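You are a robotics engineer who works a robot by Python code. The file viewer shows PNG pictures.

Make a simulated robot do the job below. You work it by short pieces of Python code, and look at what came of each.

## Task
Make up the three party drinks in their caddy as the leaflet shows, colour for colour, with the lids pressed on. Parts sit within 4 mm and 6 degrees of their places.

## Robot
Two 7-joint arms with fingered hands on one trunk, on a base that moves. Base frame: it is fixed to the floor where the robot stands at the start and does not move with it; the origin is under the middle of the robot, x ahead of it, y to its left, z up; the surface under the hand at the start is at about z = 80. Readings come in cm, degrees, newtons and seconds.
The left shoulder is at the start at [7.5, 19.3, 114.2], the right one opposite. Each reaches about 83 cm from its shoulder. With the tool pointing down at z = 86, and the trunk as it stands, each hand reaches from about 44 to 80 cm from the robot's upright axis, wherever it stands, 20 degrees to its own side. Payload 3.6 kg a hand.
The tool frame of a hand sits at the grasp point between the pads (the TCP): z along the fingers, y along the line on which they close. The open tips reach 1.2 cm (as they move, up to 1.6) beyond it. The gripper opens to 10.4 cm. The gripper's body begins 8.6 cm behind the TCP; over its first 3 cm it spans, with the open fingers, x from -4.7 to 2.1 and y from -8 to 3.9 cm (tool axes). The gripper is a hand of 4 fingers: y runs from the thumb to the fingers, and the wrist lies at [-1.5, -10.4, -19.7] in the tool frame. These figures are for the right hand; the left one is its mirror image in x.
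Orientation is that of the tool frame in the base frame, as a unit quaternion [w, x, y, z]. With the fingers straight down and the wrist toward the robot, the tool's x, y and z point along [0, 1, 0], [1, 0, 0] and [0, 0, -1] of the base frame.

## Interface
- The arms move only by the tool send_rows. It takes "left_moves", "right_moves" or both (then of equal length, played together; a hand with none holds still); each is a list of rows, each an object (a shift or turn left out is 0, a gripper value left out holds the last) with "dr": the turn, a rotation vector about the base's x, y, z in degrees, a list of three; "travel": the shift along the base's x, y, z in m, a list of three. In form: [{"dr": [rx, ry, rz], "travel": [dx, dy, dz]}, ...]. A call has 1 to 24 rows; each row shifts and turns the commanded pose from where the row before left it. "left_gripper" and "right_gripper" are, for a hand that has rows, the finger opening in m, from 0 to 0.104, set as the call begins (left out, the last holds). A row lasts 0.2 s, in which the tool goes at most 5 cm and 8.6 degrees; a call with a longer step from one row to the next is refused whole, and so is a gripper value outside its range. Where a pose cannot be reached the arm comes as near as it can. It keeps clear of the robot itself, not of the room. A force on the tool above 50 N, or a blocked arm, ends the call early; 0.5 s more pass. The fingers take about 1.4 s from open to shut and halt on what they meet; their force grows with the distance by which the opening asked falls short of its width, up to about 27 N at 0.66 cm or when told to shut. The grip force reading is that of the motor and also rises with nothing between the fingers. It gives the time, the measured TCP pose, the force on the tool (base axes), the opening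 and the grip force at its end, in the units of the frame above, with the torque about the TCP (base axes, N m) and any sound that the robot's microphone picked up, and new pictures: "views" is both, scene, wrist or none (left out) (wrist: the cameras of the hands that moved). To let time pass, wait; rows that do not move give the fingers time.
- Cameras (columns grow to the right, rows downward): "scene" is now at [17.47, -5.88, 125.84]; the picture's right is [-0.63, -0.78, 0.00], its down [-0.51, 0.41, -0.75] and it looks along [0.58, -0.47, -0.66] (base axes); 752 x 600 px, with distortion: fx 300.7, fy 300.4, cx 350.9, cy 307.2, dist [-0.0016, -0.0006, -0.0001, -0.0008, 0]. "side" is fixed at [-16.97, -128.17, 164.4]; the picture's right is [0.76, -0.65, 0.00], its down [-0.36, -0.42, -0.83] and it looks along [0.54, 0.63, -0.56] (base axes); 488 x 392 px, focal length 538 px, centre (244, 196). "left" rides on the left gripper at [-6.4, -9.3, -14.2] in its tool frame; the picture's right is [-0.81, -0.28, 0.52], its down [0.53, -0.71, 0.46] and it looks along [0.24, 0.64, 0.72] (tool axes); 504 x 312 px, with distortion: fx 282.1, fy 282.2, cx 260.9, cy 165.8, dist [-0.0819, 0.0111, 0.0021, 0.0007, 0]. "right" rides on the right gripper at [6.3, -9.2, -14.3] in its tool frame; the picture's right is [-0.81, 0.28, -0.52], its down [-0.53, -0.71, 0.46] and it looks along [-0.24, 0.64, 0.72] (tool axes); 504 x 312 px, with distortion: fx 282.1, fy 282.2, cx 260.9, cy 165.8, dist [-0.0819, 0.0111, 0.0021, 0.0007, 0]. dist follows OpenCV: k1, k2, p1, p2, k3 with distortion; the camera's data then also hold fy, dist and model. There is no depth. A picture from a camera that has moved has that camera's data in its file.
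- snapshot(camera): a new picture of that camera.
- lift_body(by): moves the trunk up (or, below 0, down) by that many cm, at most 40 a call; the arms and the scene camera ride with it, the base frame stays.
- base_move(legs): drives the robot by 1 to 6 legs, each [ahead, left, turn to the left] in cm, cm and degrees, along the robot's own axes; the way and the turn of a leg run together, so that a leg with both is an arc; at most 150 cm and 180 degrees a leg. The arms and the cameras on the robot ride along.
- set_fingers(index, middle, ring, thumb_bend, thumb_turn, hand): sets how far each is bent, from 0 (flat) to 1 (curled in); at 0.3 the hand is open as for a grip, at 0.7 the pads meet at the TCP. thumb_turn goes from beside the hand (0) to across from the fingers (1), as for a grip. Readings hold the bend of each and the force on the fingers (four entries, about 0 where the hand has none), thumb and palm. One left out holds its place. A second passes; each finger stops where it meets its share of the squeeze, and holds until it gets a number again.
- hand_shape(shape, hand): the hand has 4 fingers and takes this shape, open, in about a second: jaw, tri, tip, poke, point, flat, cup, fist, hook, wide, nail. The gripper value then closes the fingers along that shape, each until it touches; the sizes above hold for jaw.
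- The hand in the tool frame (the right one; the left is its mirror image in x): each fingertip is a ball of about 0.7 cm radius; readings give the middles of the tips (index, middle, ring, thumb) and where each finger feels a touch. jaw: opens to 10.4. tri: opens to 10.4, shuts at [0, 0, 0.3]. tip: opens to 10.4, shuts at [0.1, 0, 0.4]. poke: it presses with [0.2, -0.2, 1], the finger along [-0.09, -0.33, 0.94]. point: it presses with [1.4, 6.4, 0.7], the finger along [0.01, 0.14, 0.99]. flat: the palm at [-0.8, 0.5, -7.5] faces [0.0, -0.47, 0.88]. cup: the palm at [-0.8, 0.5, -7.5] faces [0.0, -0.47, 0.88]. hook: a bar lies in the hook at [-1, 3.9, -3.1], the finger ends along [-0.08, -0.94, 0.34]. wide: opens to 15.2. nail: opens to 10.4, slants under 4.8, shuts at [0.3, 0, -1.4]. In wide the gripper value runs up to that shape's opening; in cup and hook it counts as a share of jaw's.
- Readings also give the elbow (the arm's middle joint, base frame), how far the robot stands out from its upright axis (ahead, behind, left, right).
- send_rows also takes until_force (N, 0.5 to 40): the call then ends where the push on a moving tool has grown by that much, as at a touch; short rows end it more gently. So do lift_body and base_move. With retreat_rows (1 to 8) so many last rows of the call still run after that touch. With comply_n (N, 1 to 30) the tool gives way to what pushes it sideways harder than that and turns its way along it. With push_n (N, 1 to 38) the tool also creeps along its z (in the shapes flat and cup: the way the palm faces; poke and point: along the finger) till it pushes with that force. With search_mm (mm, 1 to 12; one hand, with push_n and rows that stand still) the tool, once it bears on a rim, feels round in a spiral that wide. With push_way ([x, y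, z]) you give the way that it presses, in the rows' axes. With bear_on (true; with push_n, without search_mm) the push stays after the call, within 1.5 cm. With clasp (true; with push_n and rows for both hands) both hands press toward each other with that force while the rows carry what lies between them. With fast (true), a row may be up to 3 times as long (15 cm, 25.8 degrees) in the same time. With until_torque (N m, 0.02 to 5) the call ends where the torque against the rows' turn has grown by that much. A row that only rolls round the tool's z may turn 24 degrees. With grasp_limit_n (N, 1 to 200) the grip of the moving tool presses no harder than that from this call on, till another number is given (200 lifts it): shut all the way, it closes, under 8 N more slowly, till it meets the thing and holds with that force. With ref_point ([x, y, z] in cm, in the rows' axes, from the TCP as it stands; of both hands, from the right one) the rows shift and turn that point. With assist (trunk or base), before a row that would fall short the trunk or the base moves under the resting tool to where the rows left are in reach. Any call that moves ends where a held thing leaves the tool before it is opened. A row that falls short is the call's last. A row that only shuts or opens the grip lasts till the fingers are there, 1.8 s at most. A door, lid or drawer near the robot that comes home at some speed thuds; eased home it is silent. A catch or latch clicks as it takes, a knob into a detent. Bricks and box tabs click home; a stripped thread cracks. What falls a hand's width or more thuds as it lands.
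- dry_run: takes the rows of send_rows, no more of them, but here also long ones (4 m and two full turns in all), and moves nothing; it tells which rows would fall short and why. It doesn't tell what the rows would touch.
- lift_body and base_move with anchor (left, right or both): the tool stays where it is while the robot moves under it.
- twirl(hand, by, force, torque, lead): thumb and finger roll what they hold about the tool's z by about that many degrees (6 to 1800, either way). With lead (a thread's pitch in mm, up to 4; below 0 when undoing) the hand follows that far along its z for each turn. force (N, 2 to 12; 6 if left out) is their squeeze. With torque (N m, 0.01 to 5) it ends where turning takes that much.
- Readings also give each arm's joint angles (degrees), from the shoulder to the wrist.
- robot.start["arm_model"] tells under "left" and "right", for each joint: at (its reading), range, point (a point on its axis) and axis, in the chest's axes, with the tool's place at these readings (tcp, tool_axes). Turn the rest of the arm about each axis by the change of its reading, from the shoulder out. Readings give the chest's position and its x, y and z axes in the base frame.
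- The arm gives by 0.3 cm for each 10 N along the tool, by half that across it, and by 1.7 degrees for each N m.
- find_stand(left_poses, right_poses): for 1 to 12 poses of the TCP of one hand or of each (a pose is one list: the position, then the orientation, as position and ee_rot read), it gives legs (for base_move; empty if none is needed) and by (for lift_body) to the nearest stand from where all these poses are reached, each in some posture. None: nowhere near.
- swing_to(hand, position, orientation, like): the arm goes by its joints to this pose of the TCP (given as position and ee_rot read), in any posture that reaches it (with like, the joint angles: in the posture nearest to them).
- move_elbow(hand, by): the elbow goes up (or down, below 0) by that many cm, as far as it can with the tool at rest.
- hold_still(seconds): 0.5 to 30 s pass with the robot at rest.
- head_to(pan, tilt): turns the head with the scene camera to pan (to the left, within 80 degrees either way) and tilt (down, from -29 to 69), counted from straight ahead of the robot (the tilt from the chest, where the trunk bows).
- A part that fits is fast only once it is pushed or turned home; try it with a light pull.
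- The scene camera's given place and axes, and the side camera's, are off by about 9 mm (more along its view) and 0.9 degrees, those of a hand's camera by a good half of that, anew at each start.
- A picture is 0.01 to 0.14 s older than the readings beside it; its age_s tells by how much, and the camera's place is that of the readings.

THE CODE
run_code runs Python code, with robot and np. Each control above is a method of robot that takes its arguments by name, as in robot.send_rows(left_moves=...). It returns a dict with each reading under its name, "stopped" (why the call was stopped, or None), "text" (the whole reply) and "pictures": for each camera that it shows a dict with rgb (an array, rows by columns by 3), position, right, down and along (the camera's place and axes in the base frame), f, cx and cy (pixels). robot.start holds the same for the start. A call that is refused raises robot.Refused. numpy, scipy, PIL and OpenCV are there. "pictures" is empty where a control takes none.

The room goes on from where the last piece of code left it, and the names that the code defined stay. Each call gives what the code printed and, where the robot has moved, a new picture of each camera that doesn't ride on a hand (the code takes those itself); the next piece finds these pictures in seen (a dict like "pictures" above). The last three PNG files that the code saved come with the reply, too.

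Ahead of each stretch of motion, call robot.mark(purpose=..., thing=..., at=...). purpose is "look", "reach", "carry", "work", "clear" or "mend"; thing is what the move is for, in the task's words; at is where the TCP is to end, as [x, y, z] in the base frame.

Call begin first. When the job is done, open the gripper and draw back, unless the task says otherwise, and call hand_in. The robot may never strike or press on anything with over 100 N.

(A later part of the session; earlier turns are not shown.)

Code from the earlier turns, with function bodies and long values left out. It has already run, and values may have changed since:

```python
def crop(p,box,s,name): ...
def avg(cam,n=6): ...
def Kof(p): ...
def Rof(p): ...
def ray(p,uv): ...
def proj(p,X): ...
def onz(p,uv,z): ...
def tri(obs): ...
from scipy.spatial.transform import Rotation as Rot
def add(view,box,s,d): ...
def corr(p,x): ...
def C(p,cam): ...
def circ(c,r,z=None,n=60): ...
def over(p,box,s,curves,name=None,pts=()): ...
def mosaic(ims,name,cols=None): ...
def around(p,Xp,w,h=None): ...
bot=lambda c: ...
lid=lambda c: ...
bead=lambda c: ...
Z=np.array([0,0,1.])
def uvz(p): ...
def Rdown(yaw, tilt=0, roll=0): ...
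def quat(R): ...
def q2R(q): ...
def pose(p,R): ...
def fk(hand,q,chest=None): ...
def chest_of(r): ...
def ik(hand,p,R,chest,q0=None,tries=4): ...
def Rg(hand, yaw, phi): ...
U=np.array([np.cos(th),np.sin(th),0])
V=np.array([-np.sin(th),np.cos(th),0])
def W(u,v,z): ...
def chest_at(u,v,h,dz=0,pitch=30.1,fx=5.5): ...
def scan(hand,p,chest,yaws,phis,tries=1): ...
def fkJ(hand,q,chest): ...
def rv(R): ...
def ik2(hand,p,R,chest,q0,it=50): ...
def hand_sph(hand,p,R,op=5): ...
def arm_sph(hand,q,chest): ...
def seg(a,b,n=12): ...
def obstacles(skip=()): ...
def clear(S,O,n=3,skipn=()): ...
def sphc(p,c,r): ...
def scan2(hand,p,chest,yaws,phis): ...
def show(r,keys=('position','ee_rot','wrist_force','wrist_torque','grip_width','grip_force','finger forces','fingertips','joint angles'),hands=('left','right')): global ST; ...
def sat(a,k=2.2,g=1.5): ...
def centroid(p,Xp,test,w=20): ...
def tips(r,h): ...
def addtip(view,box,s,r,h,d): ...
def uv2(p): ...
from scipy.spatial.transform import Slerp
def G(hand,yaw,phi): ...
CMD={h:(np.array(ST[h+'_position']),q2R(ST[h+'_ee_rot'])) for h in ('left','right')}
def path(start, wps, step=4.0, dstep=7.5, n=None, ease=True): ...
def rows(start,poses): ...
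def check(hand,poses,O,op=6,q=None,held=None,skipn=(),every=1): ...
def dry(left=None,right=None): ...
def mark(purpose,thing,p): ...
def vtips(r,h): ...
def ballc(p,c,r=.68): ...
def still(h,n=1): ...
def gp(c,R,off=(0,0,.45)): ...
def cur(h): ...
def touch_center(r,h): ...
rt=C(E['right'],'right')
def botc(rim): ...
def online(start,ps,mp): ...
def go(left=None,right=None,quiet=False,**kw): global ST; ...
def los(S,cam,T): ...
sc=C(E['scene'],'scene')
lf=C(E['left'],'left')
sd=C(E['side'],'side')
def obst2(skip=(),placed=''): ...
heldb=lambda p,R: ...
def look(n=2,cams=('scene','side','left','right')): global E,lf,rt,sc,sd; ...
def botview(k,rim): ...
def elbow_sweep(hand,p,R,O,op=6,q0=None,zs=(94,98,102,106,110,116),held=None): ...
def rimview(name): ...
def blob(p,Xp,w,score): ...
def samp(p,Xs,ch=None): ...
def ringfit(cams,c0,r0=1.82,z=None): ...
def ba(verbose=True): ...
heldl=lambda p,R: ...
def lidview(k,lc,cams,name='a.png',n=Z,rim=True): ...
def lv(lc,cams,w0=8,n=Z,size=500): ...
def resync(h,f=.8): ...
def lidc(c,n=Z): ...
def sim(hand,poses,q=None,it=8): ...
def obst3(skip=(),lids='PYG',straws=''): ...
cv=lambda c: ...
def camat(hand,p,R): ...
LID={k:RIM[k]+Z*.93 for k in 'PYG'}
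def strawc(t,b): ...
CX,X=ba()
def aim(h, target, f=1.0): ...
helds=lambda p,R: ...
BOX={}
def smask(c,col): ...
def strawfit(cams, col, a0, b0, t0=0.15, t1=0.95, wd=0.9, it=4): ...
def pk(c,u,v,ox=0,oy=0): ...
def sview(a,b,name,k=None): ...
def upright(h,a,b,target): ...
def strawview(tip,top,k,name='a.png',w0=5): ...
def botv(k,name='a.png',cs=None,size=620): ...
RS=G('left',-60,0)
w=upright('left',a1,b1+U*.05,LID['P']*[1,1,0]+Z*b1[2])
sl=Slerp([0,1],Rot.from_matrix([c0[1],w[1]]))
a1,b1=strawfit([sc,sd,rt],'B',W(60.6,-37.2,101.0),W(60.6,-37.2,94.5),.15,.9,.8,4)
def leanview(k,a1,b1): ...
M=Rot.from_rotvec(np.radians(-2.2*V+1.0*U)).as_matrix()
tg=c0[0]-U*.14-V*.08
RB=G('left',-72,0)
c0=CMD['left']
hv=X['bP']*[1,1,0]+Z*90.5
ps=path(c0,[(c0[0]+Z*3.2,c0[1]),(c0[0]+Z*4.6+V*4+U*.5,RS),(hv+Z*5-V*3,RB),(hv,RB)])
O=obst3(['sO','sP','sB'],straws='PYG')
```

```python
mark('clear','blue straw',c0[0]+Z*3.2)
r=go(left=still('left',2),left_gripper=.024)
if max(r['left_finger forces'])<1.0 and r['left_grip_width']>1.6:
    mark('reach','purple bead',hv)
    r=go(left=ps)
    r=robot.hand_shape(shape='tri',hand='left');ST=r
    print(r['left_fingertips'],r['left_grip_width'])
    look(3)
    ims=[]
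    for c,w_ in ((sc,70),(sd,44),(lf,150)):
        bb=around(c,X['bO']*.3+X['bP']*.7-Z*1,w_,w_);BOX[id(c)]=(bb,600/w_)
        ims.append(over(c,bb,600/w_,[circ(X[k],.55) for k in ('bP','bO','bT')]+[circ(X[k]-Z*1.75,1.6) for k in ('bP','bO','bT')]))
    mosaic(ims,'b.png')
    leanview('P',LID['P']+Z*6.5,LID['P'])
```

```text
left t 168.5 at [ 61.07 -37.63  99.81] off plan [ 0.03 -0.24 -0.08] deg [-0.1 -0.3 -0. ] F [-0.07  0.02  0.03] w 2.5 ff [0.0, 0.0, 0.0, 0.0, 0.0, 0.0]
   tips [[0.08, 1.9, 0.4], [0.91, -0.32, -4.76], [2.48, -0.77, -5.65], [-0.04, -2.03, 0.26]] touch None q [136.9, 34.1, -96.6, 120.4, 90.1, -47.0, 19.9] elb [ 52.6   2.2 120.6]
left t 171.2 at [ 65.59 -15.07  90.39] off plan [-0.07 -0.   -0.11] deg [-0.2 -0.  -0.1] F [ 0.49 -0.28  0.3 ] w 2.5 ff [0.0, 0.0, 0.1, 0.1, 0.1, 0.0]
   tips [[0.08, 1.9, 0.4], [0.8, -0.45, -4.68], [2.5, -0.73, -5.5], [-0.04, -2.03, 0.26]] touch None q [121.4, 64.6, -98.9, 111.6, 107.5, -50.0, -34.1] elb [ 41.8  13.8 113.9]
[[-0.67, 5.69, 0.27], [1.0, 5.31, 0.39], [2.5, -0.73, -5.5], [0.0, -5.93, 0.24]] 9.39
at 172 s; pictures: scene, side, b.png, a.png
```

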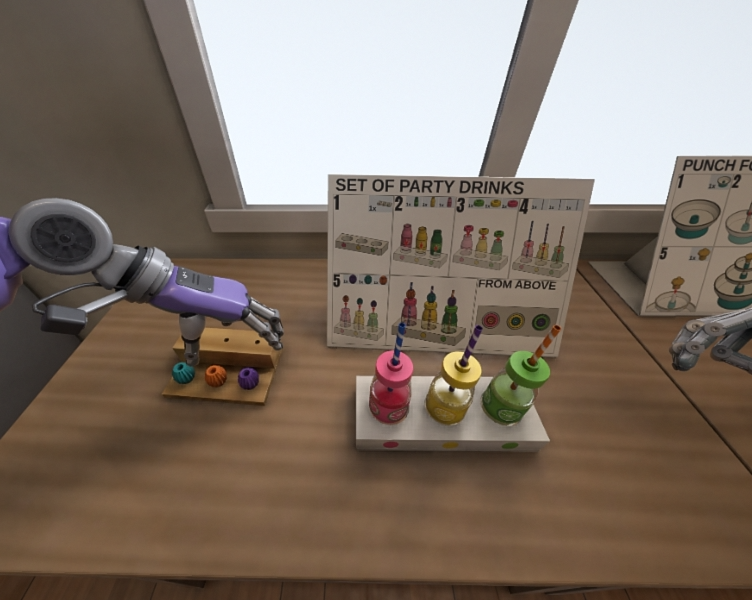

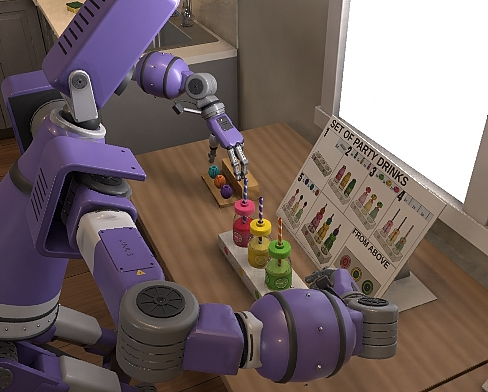

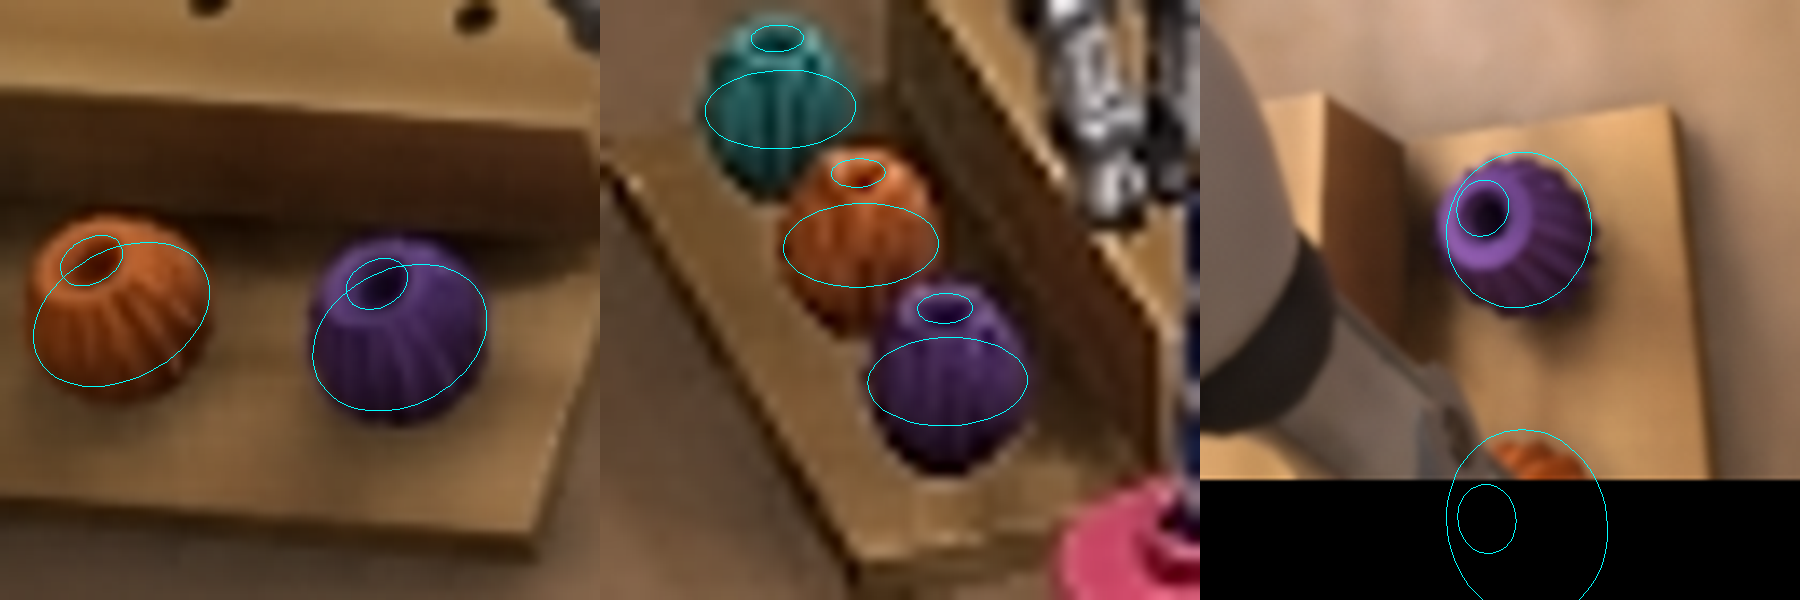

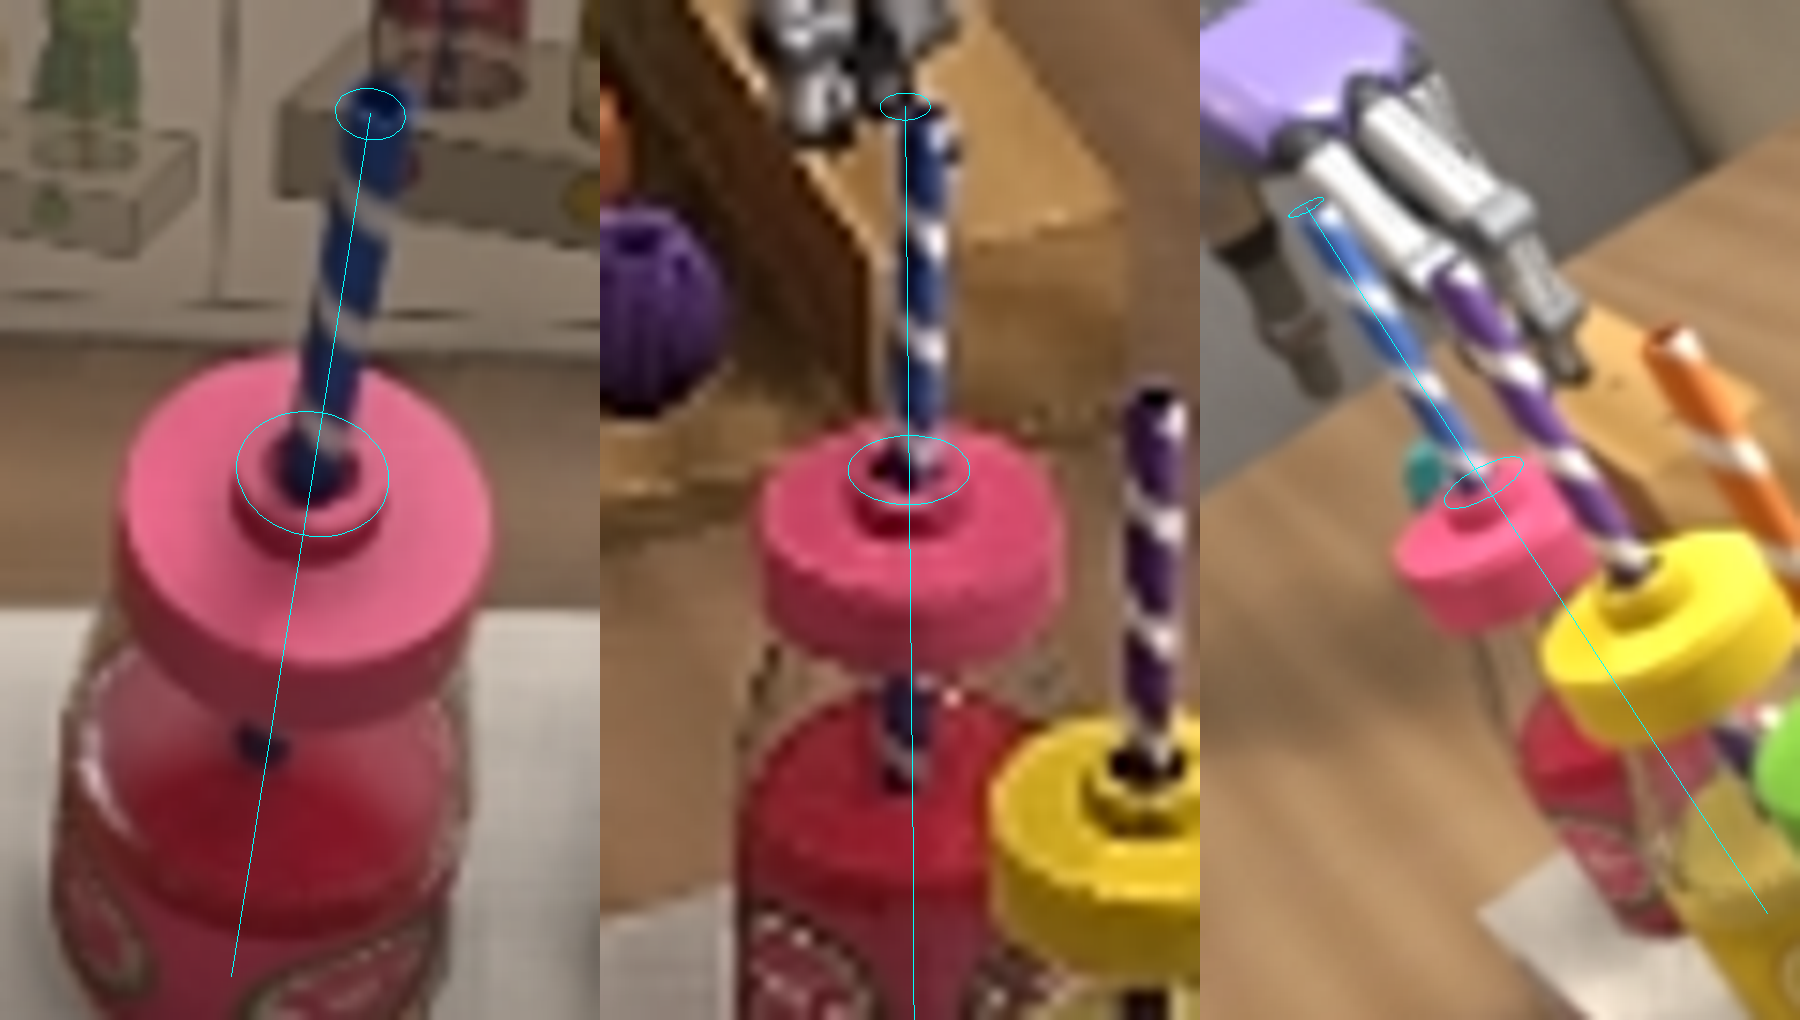

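```python
bc=X['bP']*[1,1,0]+Z*82.95
gp=bc-RB@np.array([.12,0,0])
mark('reach','purple bead',gp)
t=aim('left',gp+Z*3.3)
r=go(left=path(CMD['left'],[(t,RB)],step=1.5,n=5),left_gripper=.044)
look(2)
def beadv(P0,ks=(),name='b.png',cams=None,ws=(60,36,120),tips=True):
    ims=[];p,R=cur('left')
    for c,w_ in zip(cams or (sc,sd,lf),ws):
        bb=around(c,P0,w_,w_);BOX[id(c)]=(bb,600/w_)
        ims.append(over(c,bb,600/w_,[circ(k,.55) for k in ks]+[circ(k-Z*1.72,1.6) for k in ks]))
    mosaic(ims,name)
beadv(X['bP'],[X['bP'],X['bO']])
p,R=cur('left');print([uv2(p+R@np.array(t_)) for t_ in r['left_fingertips']], R.T@(X['bP']-p))
```

```text
left t 173.7 at [ 65.56 -15.    86.29] off plan [-0.05 -0.04  0.1 ] deg [-0.1 -0.  -0.2] F [ 0.36  0.2  -0.5 ] w 4.68 ff [0.0, 0.0, 0.0, 0.0, 0.0, 0.0]
   tips [[-0.92, 2.89, 0.42], [0.96, 2.84, 0.42], [2.5, -0.73, -5.5], [0.02, -3.38, 0.31]] touch None q [116.0, 63.7, -100.0, 110.0, 104.8, -45.6, -36.3] elb [ 42.7  13.8 112.5]
[array([ 65.57, -18.04,  85.88]), array([ 67.35, -17.42,  85.88]), array([ 67.72, -13.53,  91.79]), array([ 64.55, -11.78,  85.97])] [0.07044399 0.08610402 1.86770436]
at 174 s; pictures: scene, side, b.png
```

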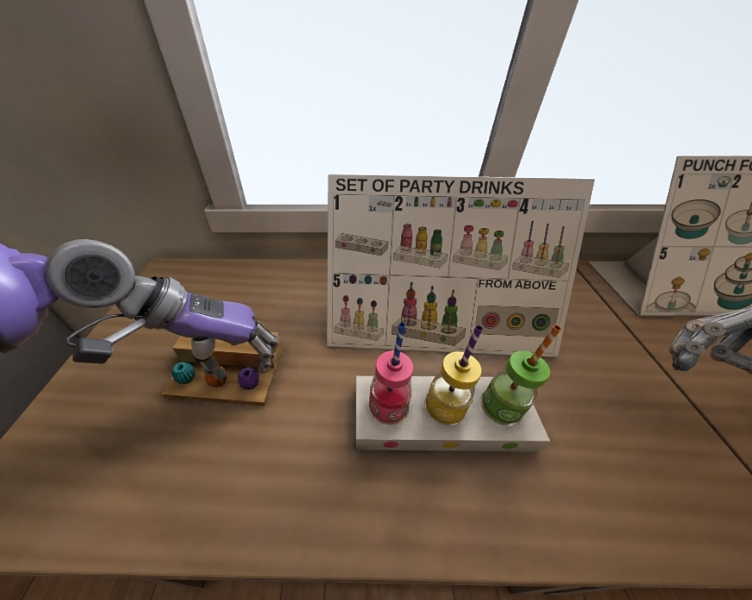

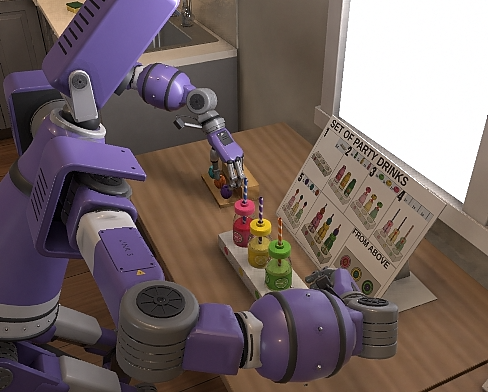

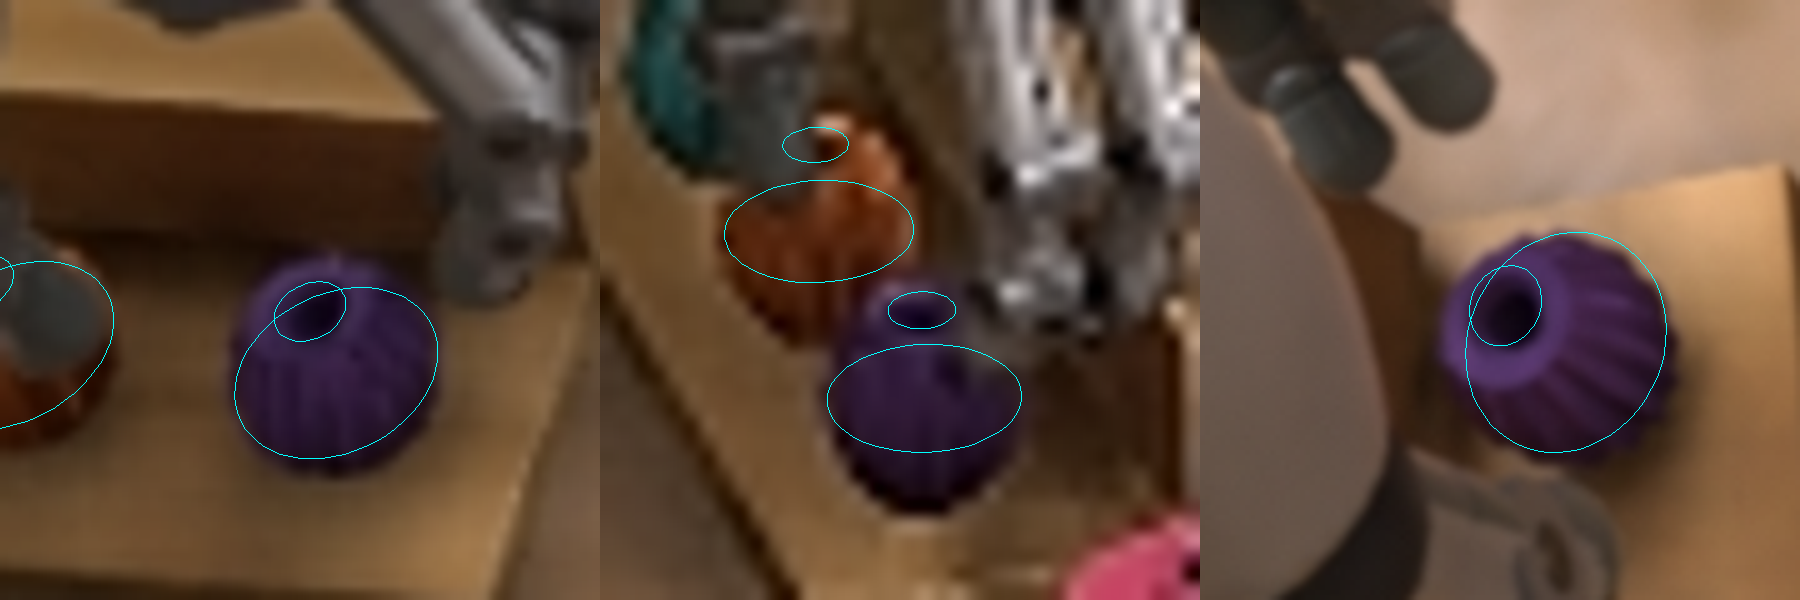

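```python
gp=bc-RB@np.array([.02,-.15,0])
mark('reach','purple bead',gp)
t=aim('left',gp,.7)
r=go(left=[(t+Z*z,RB) for z in (2.6,1.8,1.1,.5,.15,0)],left_gripper=.040,until_force=2)
look(2);beadv(X['bP']-Z,[X['bP'],X['bO']])
p,R=cur('left');print([uv2(p+R@np.array(t_)) for t_ in r['left_fingertips']], R.T@(X['bP']-Z*1.72-p))
```

```text
left t 175.5 at [ 65.73 -15.28  82.9 ] off plan [ 0.01 -0.09  0.02] deg [-0.1 -0.  -0.1] F [-0.11  0.39  0.5 ] w 4.06 ff [0.1, 0.1, 0.0, 0.1, 0.0, 0.0]
   tips [[-0.91, 2.68, 0.4], [0.9, 2.64, 0.32], [2.58, -0.69, -5.59], [0.02, -2.83, 0.31]] touch None q [112.1, 61.8, -101.9, 107.4, 103.5, -41.4, -38.4] elb [ 43.   12.8 111.2]
[array([ 65.69, -18.11,  82.51]), array([ 67.4 , -17.52,  82.59]), array([ 67.97, -13.82,  88.49]), array([ 64.88, -12.58,  82.58])] [-0.00670854 -0.22392121  0.19708433]
at 176 s; pictures: scene, side, b.png
```

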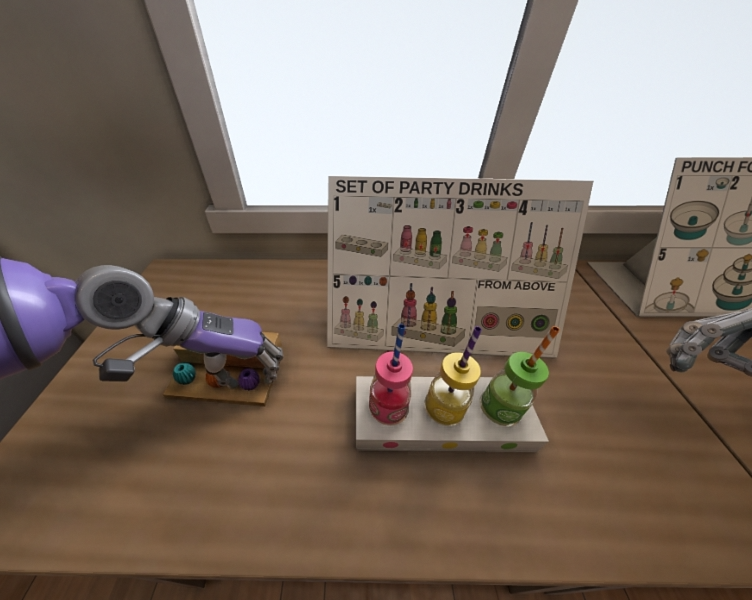

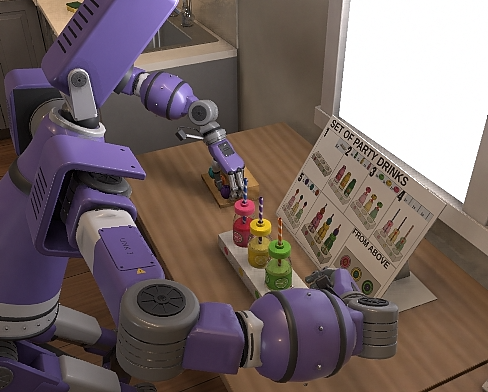

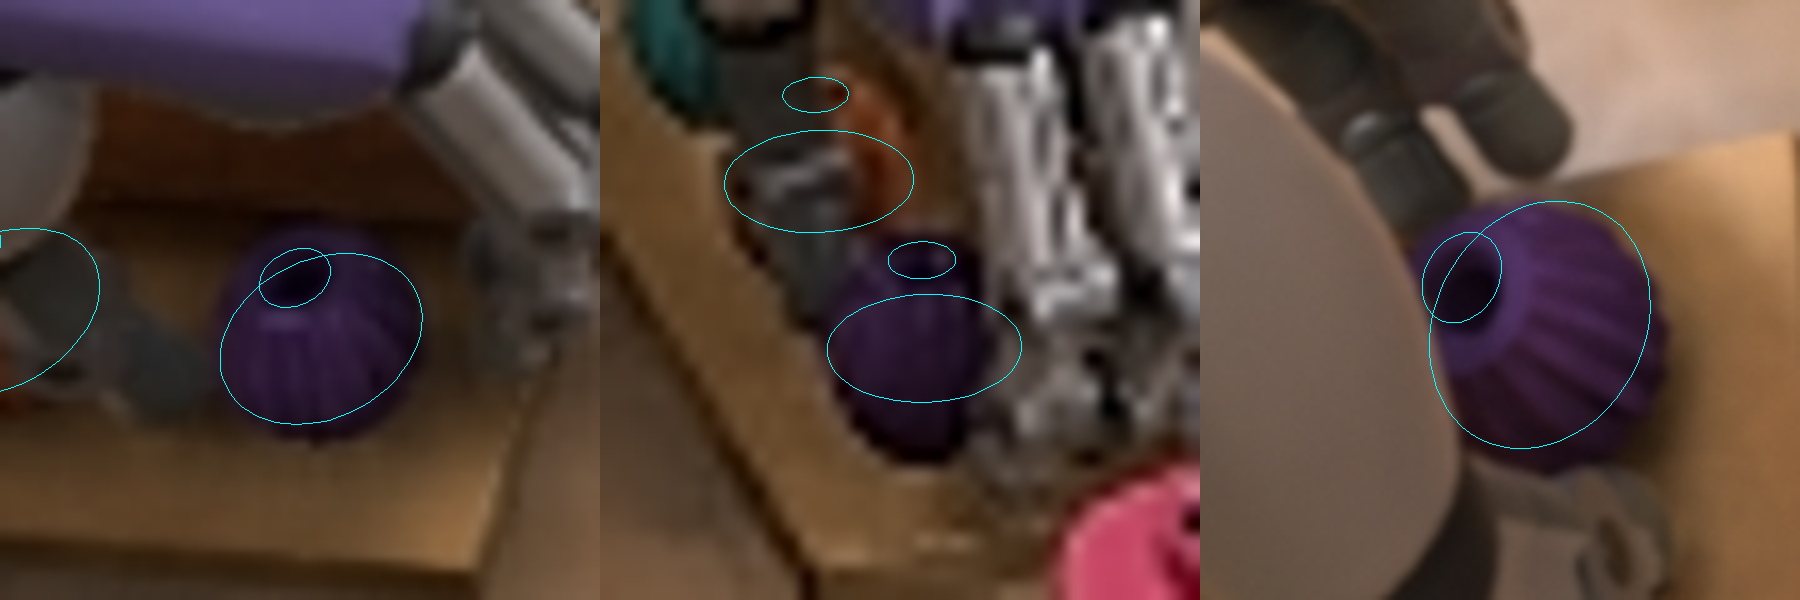

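```python
mark('reach','purple bead',cur('left')[0])
r=go(left=still('left',1),left_gripper=0.0,grasp_limit_n=5)
look(2);beadv(X['bP']-Z,[X['bP'],X['bO']])
p,R=cur('left');print(R.T@(X['bP']-Z*1.72-p))
```

```text
left t 176.8 at [ 65.74 -15.3   82.93] off plan [ 0.02 -0.11  0.05] deg [-0.1 -0.  -0.1] F [0.2  0.13 0.19] w 2.7 ff [0.1, 1.4, 0.0, 0.0, 1.5, 0.1]
   tips [[-0.86, 2.02, 0.43], [0.96, 1.62, 0.34], [2.58, -0.69, -5.59], [-0.04, -2.5, 0.3]] touch [None, [0.65, 1.09, 0.31], None, [0.01, -1.87, 0.19]] q [112.2, 61.8, -101.8, 107.4, 103.5, -41.4, -38.3] elb [ 43.   12.8 111.2]
[-0.00586765 -0.24396351  0.22704429]
at 177 s; pictures: scene, side, b.png
```

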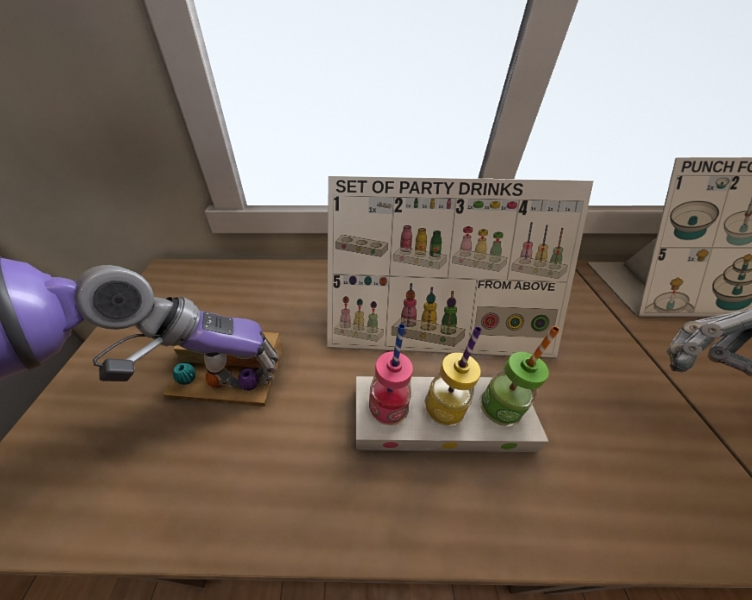

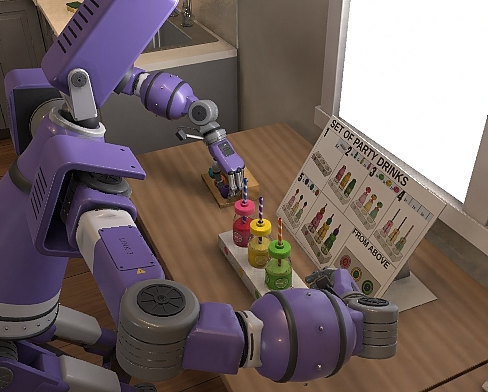

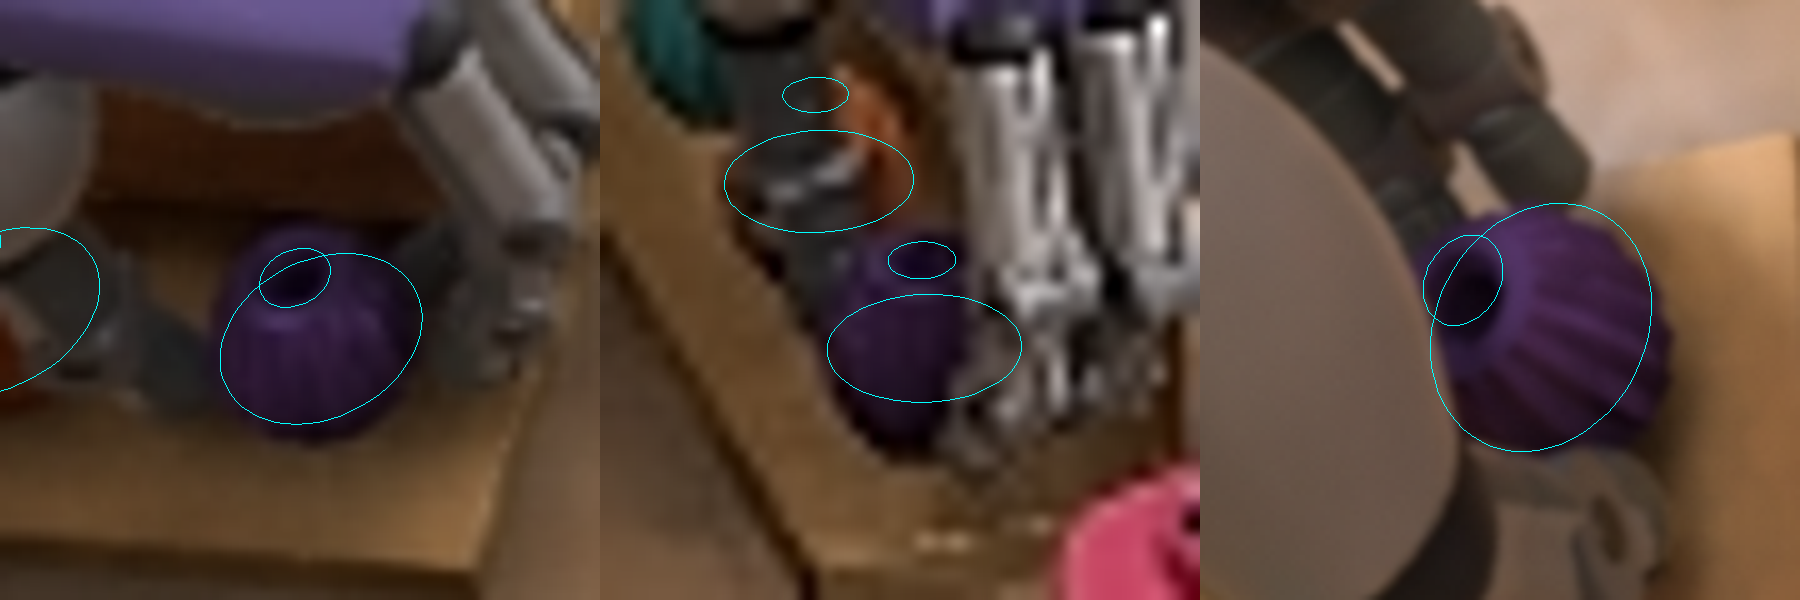

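```python
r=go(left=still('left',2),left_gripper=0.0)
look(2);beadv(X['bP']-Z,[X['bP'],X['bO']])
p,R=cur('left');print(R.T@(X['bP']-Z*1.72-p))
```

```text
left t 177.4 at [ 65.73 -15.29  82.91] off plan [ 0.01 -0.1   0.03] deg [-0.1 -0.  -0.1] F [-0.11 -0.22 -0.01] w 2.63 ff [1.8, 1.4, 0.1, 0.0, 3.2, 0.0]
   tips [[-0.82, 1.84, 0.43], [0.95, 1.65, 0.45], [2.49, -0.64, -6.09], [-0.05, -2.34, 0.25]] touch [[-0.7, 1.34, 0.31], [0.69, 1.18, 0.21], None, [-0.04, -1.78, 0.16]] q [112.2, 61.8, -101.9, 107.4, 103.5, -41.4, -38.3] elb [ 43.   12.8 111.2]
[ 0.00370288 -0.23351255  0.20706474]
at 177 s; pictures: scene, side, b.png
```

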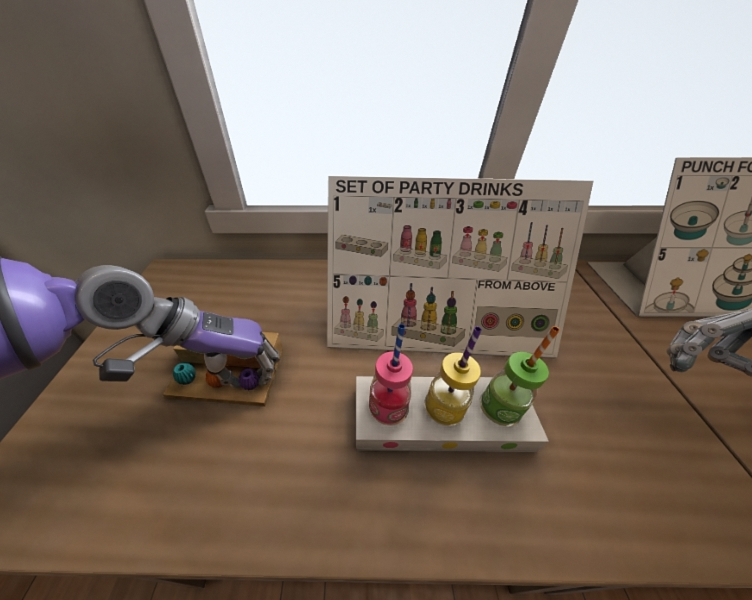

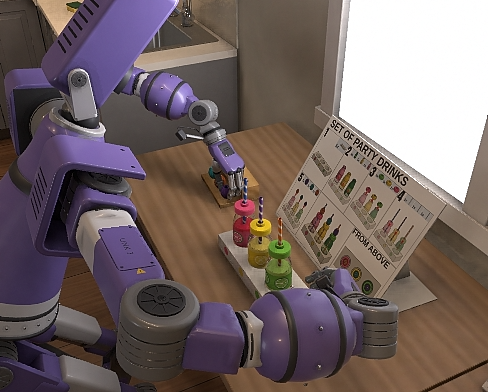

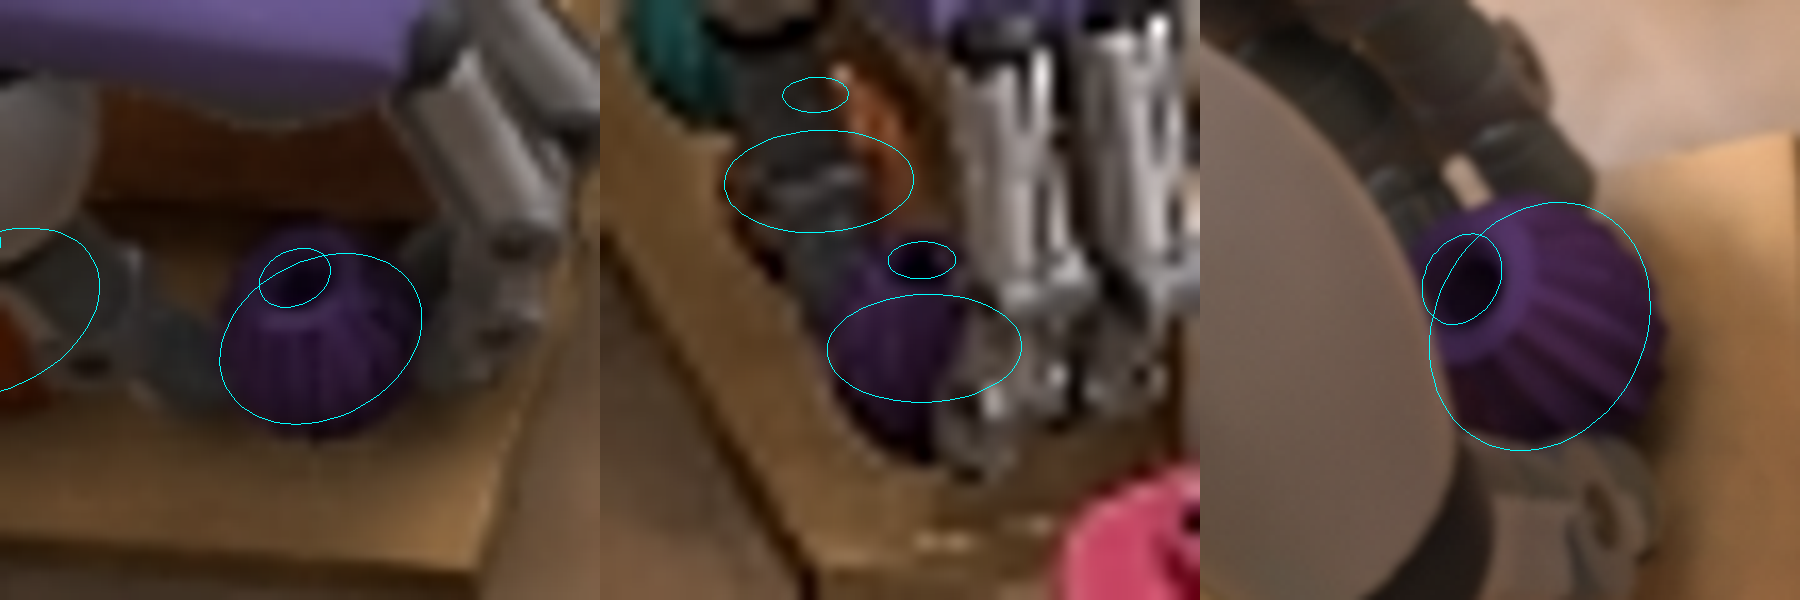

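```python
p,R=cur('left');tbead=R.T@(X['bP']-Z*1.72+V*(-.05)-p);print(tbead)
TOP={'G':W(60.5,-53.66,101.04),'Y':W(60.55,-45.5,101.03),'P':W(60.9,-37.35,101.0)}
def topv(ks='PYG',name='a.png'):
    ims=[]
    for k in ks:
        for c,w_ in ((sc,24),(sd,16),(rt,32)):
            bb=around(c,TOP[k]-Z*.3,w_,w_);ims.append(over(c,bb,400/w_,[circ(TOP[k],.37),seg(TOP[k],TOP[k]-Z*3)]))
    mosaic(ims,name,3)
look(4);topv()
c0=CMD['left']
for yaw in (-72,-60):
    Rg=G('left',yaw,0)
    hvG=TOP['G']+Z*(.8+1.72)-Rg@tbead
    ps=path(c0,[(c0[0]+Z*4,c0[1]),(W(64,-21,98),RB),(W(61.8,-33,105.8),Rg),(hvG+Z*1.9+V*6,Rg),(hvG,Rg)])
    print(yaw,len(ps))
    check('left',ps+[(hvG-Z*7.3,Rg)],O,op=3,held=lambda p,R:[(p+R@tbead,1.8,'bead')],every=3)
    dry(left=ps+[(hvG-Z*7.3,Rg)])
```

```text
[-0.01166999 -0.18593455  0.2071605 ]
-72 16
0 [ 65.7 -15.2  84.7] err 0.0 marg 35 [110, 63, -96, 109, 102, -45, -36] elb [ 42.5  13.5 111.1] [(-0.4, 'rack', 'f'), (2.4, 'table', 'bead')]
3 [ 64.7 -18.5  94.8] err 0.0 marg 28 [113, 62, -81, 116, 101, -59, -22] elb [ 43.3  13.1 112.7] [(9.0, 'rack', 'bead'), (12.5, 'table', 'bead')]
6 [ 62.9 -25.9 102.7] err 0.0 marg 25 [118, 50, -72, 119, 99, -68, -4] elb [ 48.3   9.2 114.7] [(7.9, 'stP', 'f2'), (10.3, 'nkP', 'f')]
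9 [ 61.5 -35.7 105.8] err 0.0 marg 28 [122, 32, -71, 115, 93, -71, 12] elb [ 54.    1.5 116.4] [(2.7, 'stP', 'bead'), (7.5, 'stY', 'f')]
12 [ 60.6 -46.6 105.7] err 0.0 marg 35 [124, 13, -74, 105, 85, -71, 21] elb [ 57.2  -8.5 117.2] [(2.3, 'stY', 'bead'), (5.4, 'stG', 'f')]
15 [ 60.6 -53.8 103.8] err 0.0 marg 23 [123, 1, -77, 94, 81, -68, 23] elb [ 57.6 -15.3 116.9] [(0.3, 'stG', 'bead'), (5.5, 'stY', 't')]
16 [ 60.6 -53.8  96.5] err 0.0 marg 24 [116, 2, -83, 96, 73, -63, 24] elb [ 57.6 -14.7 112.6] [(-2.0, 'stG', 'bead'), (0.0, 'nkG', 'bead')]
every row is in reach
left fingertips at the last pose, as now bent (base frame): [[43.2, -70.0, 96.1], [44.9, -69.8, 96.1], [46.4, -67.4, 102.6], [43.8, -65.7, 96.2]]
Traceback (most recent call last):
  File "code100", line 12, in <module>
    Rg=G('left',yaw,0)
  File "code15", line 9, in G
    def G(hand,yaw,phi): return Rg(hand,yaw+H0,phi)
                                ~~^^^^^^^^^^^^^^^^^
TypeError: 'numpy.ndarray' object is not callable
at 177 s; pictures: scene, side, a.png
```

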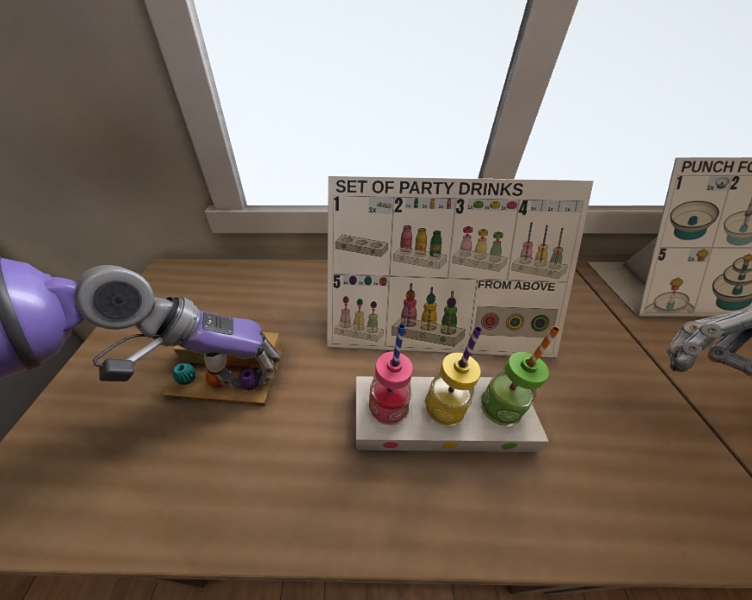

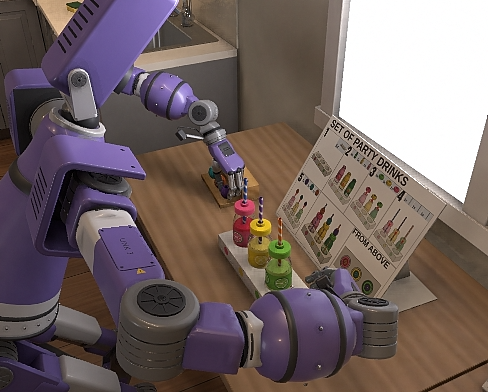

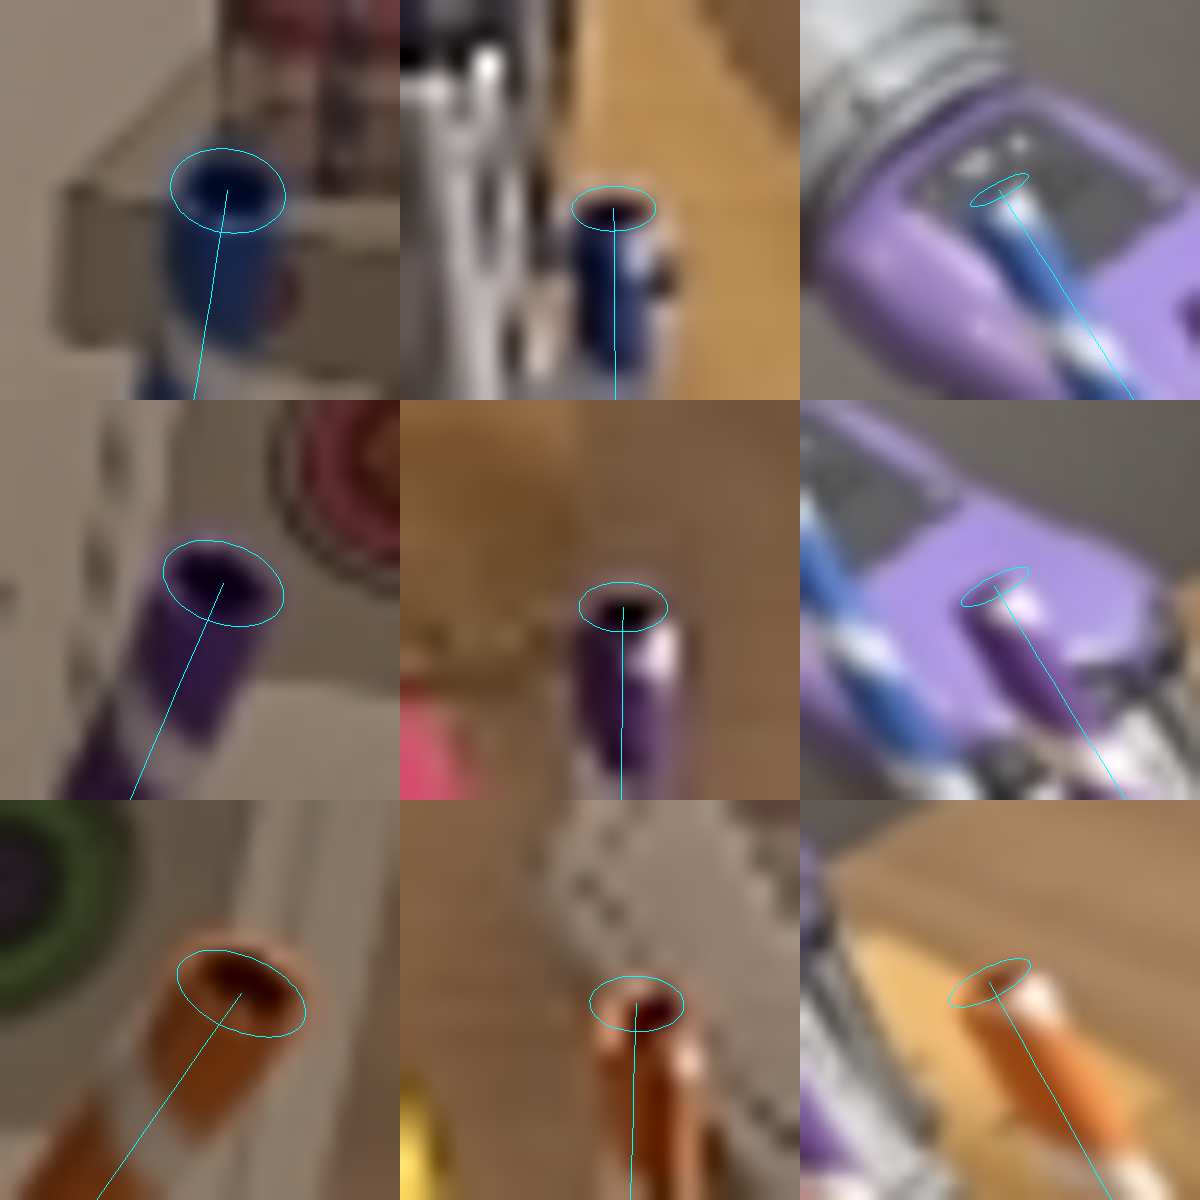

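```python
del Rg
def GL(yaw): return Rot.from_rotvec(Z*np.radians(yaw+72)).as_matrix()@RB
TOP['G']=W(60.64,-53.69,101.05);TOP['Y']=W(60.56,-45.47,101.03);TOP['P']=W(60.9,-37.33,101.0)
hvG=TOP['G']+Z*(.9+1.72)-RB@tbead
ps=path(c0,[(c0[0]+Z*4,c0[1]),(W(64,-21,98),RB),(W(61.8,-33,105.8),RB),(hvG+Z*1.7+V*6,RB),(hvG,RB)])
mark('carry','purple bead',hvG)
r=go(left=ps)
p,R=cur('left');bcen=p+R@tbead;print(uv2(bcen),uv2(TOP['G']))
look(3)
def beadlines(c_,ax=Z):
    M=Rot.align_vectors([ax],[Z])[0].as_matrix()
    return [c_+(circ(np.zeros(3),r_)+Z*z_)@M.T for r_,z_ in ((.55,1.72),(.95,1.72),(1.6,0),(.95,-1.72))]
def threadv(c_,k,ax=Z,name='a.png',w0=6):
    ims=[]
    for c in (sc,sd,lf,rt):
        mid=c_-Z*.8;d=np.linalg.norm(mid-np.array(c['position']));w=int(round(w0*1.15*c['f']/d));bb=around(c,mid,w)
        ims.append(over(c,bb,650/w,beadlines(c_,ax)+[circ(TOP[k],.37)]));BOX[id(c)]=(bb,650/w)
    mosaic(ims,name,2)
threadv(bcen,'G')
```

```text
left t 181.1 at [ 60.76 -53.74 103.85] off plan [ 0.05  0.13 -0.03] deg [-0.3 -0.1 -0.1] F [-0.11 -0.34  0.  ] w 2.56 ff [2.2, 1.3, 0.0, 0.1, 3.4, 0.0]
   tips [[-0.94, 1.76, 0.35], [0.95, 1.65, 0.45], [2.55, -0.57, -6.29], [-0.05, -2.34, 0.25]] touch [[-0.74, 1.3, 0.19], [0.56, 1.23, 0.31], None, [-0.15, -1.83, 0.19]] q [141.4, 2.3, -94.6, 94.0, 97.2, -49.8, 22.6] elb [ 55.6 -14.5 124.7]
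[ 60.69 -53.56 103.64] [ 60.64 -53.69 101.05]
at 181 s; pictures: scene, side, a.png
```

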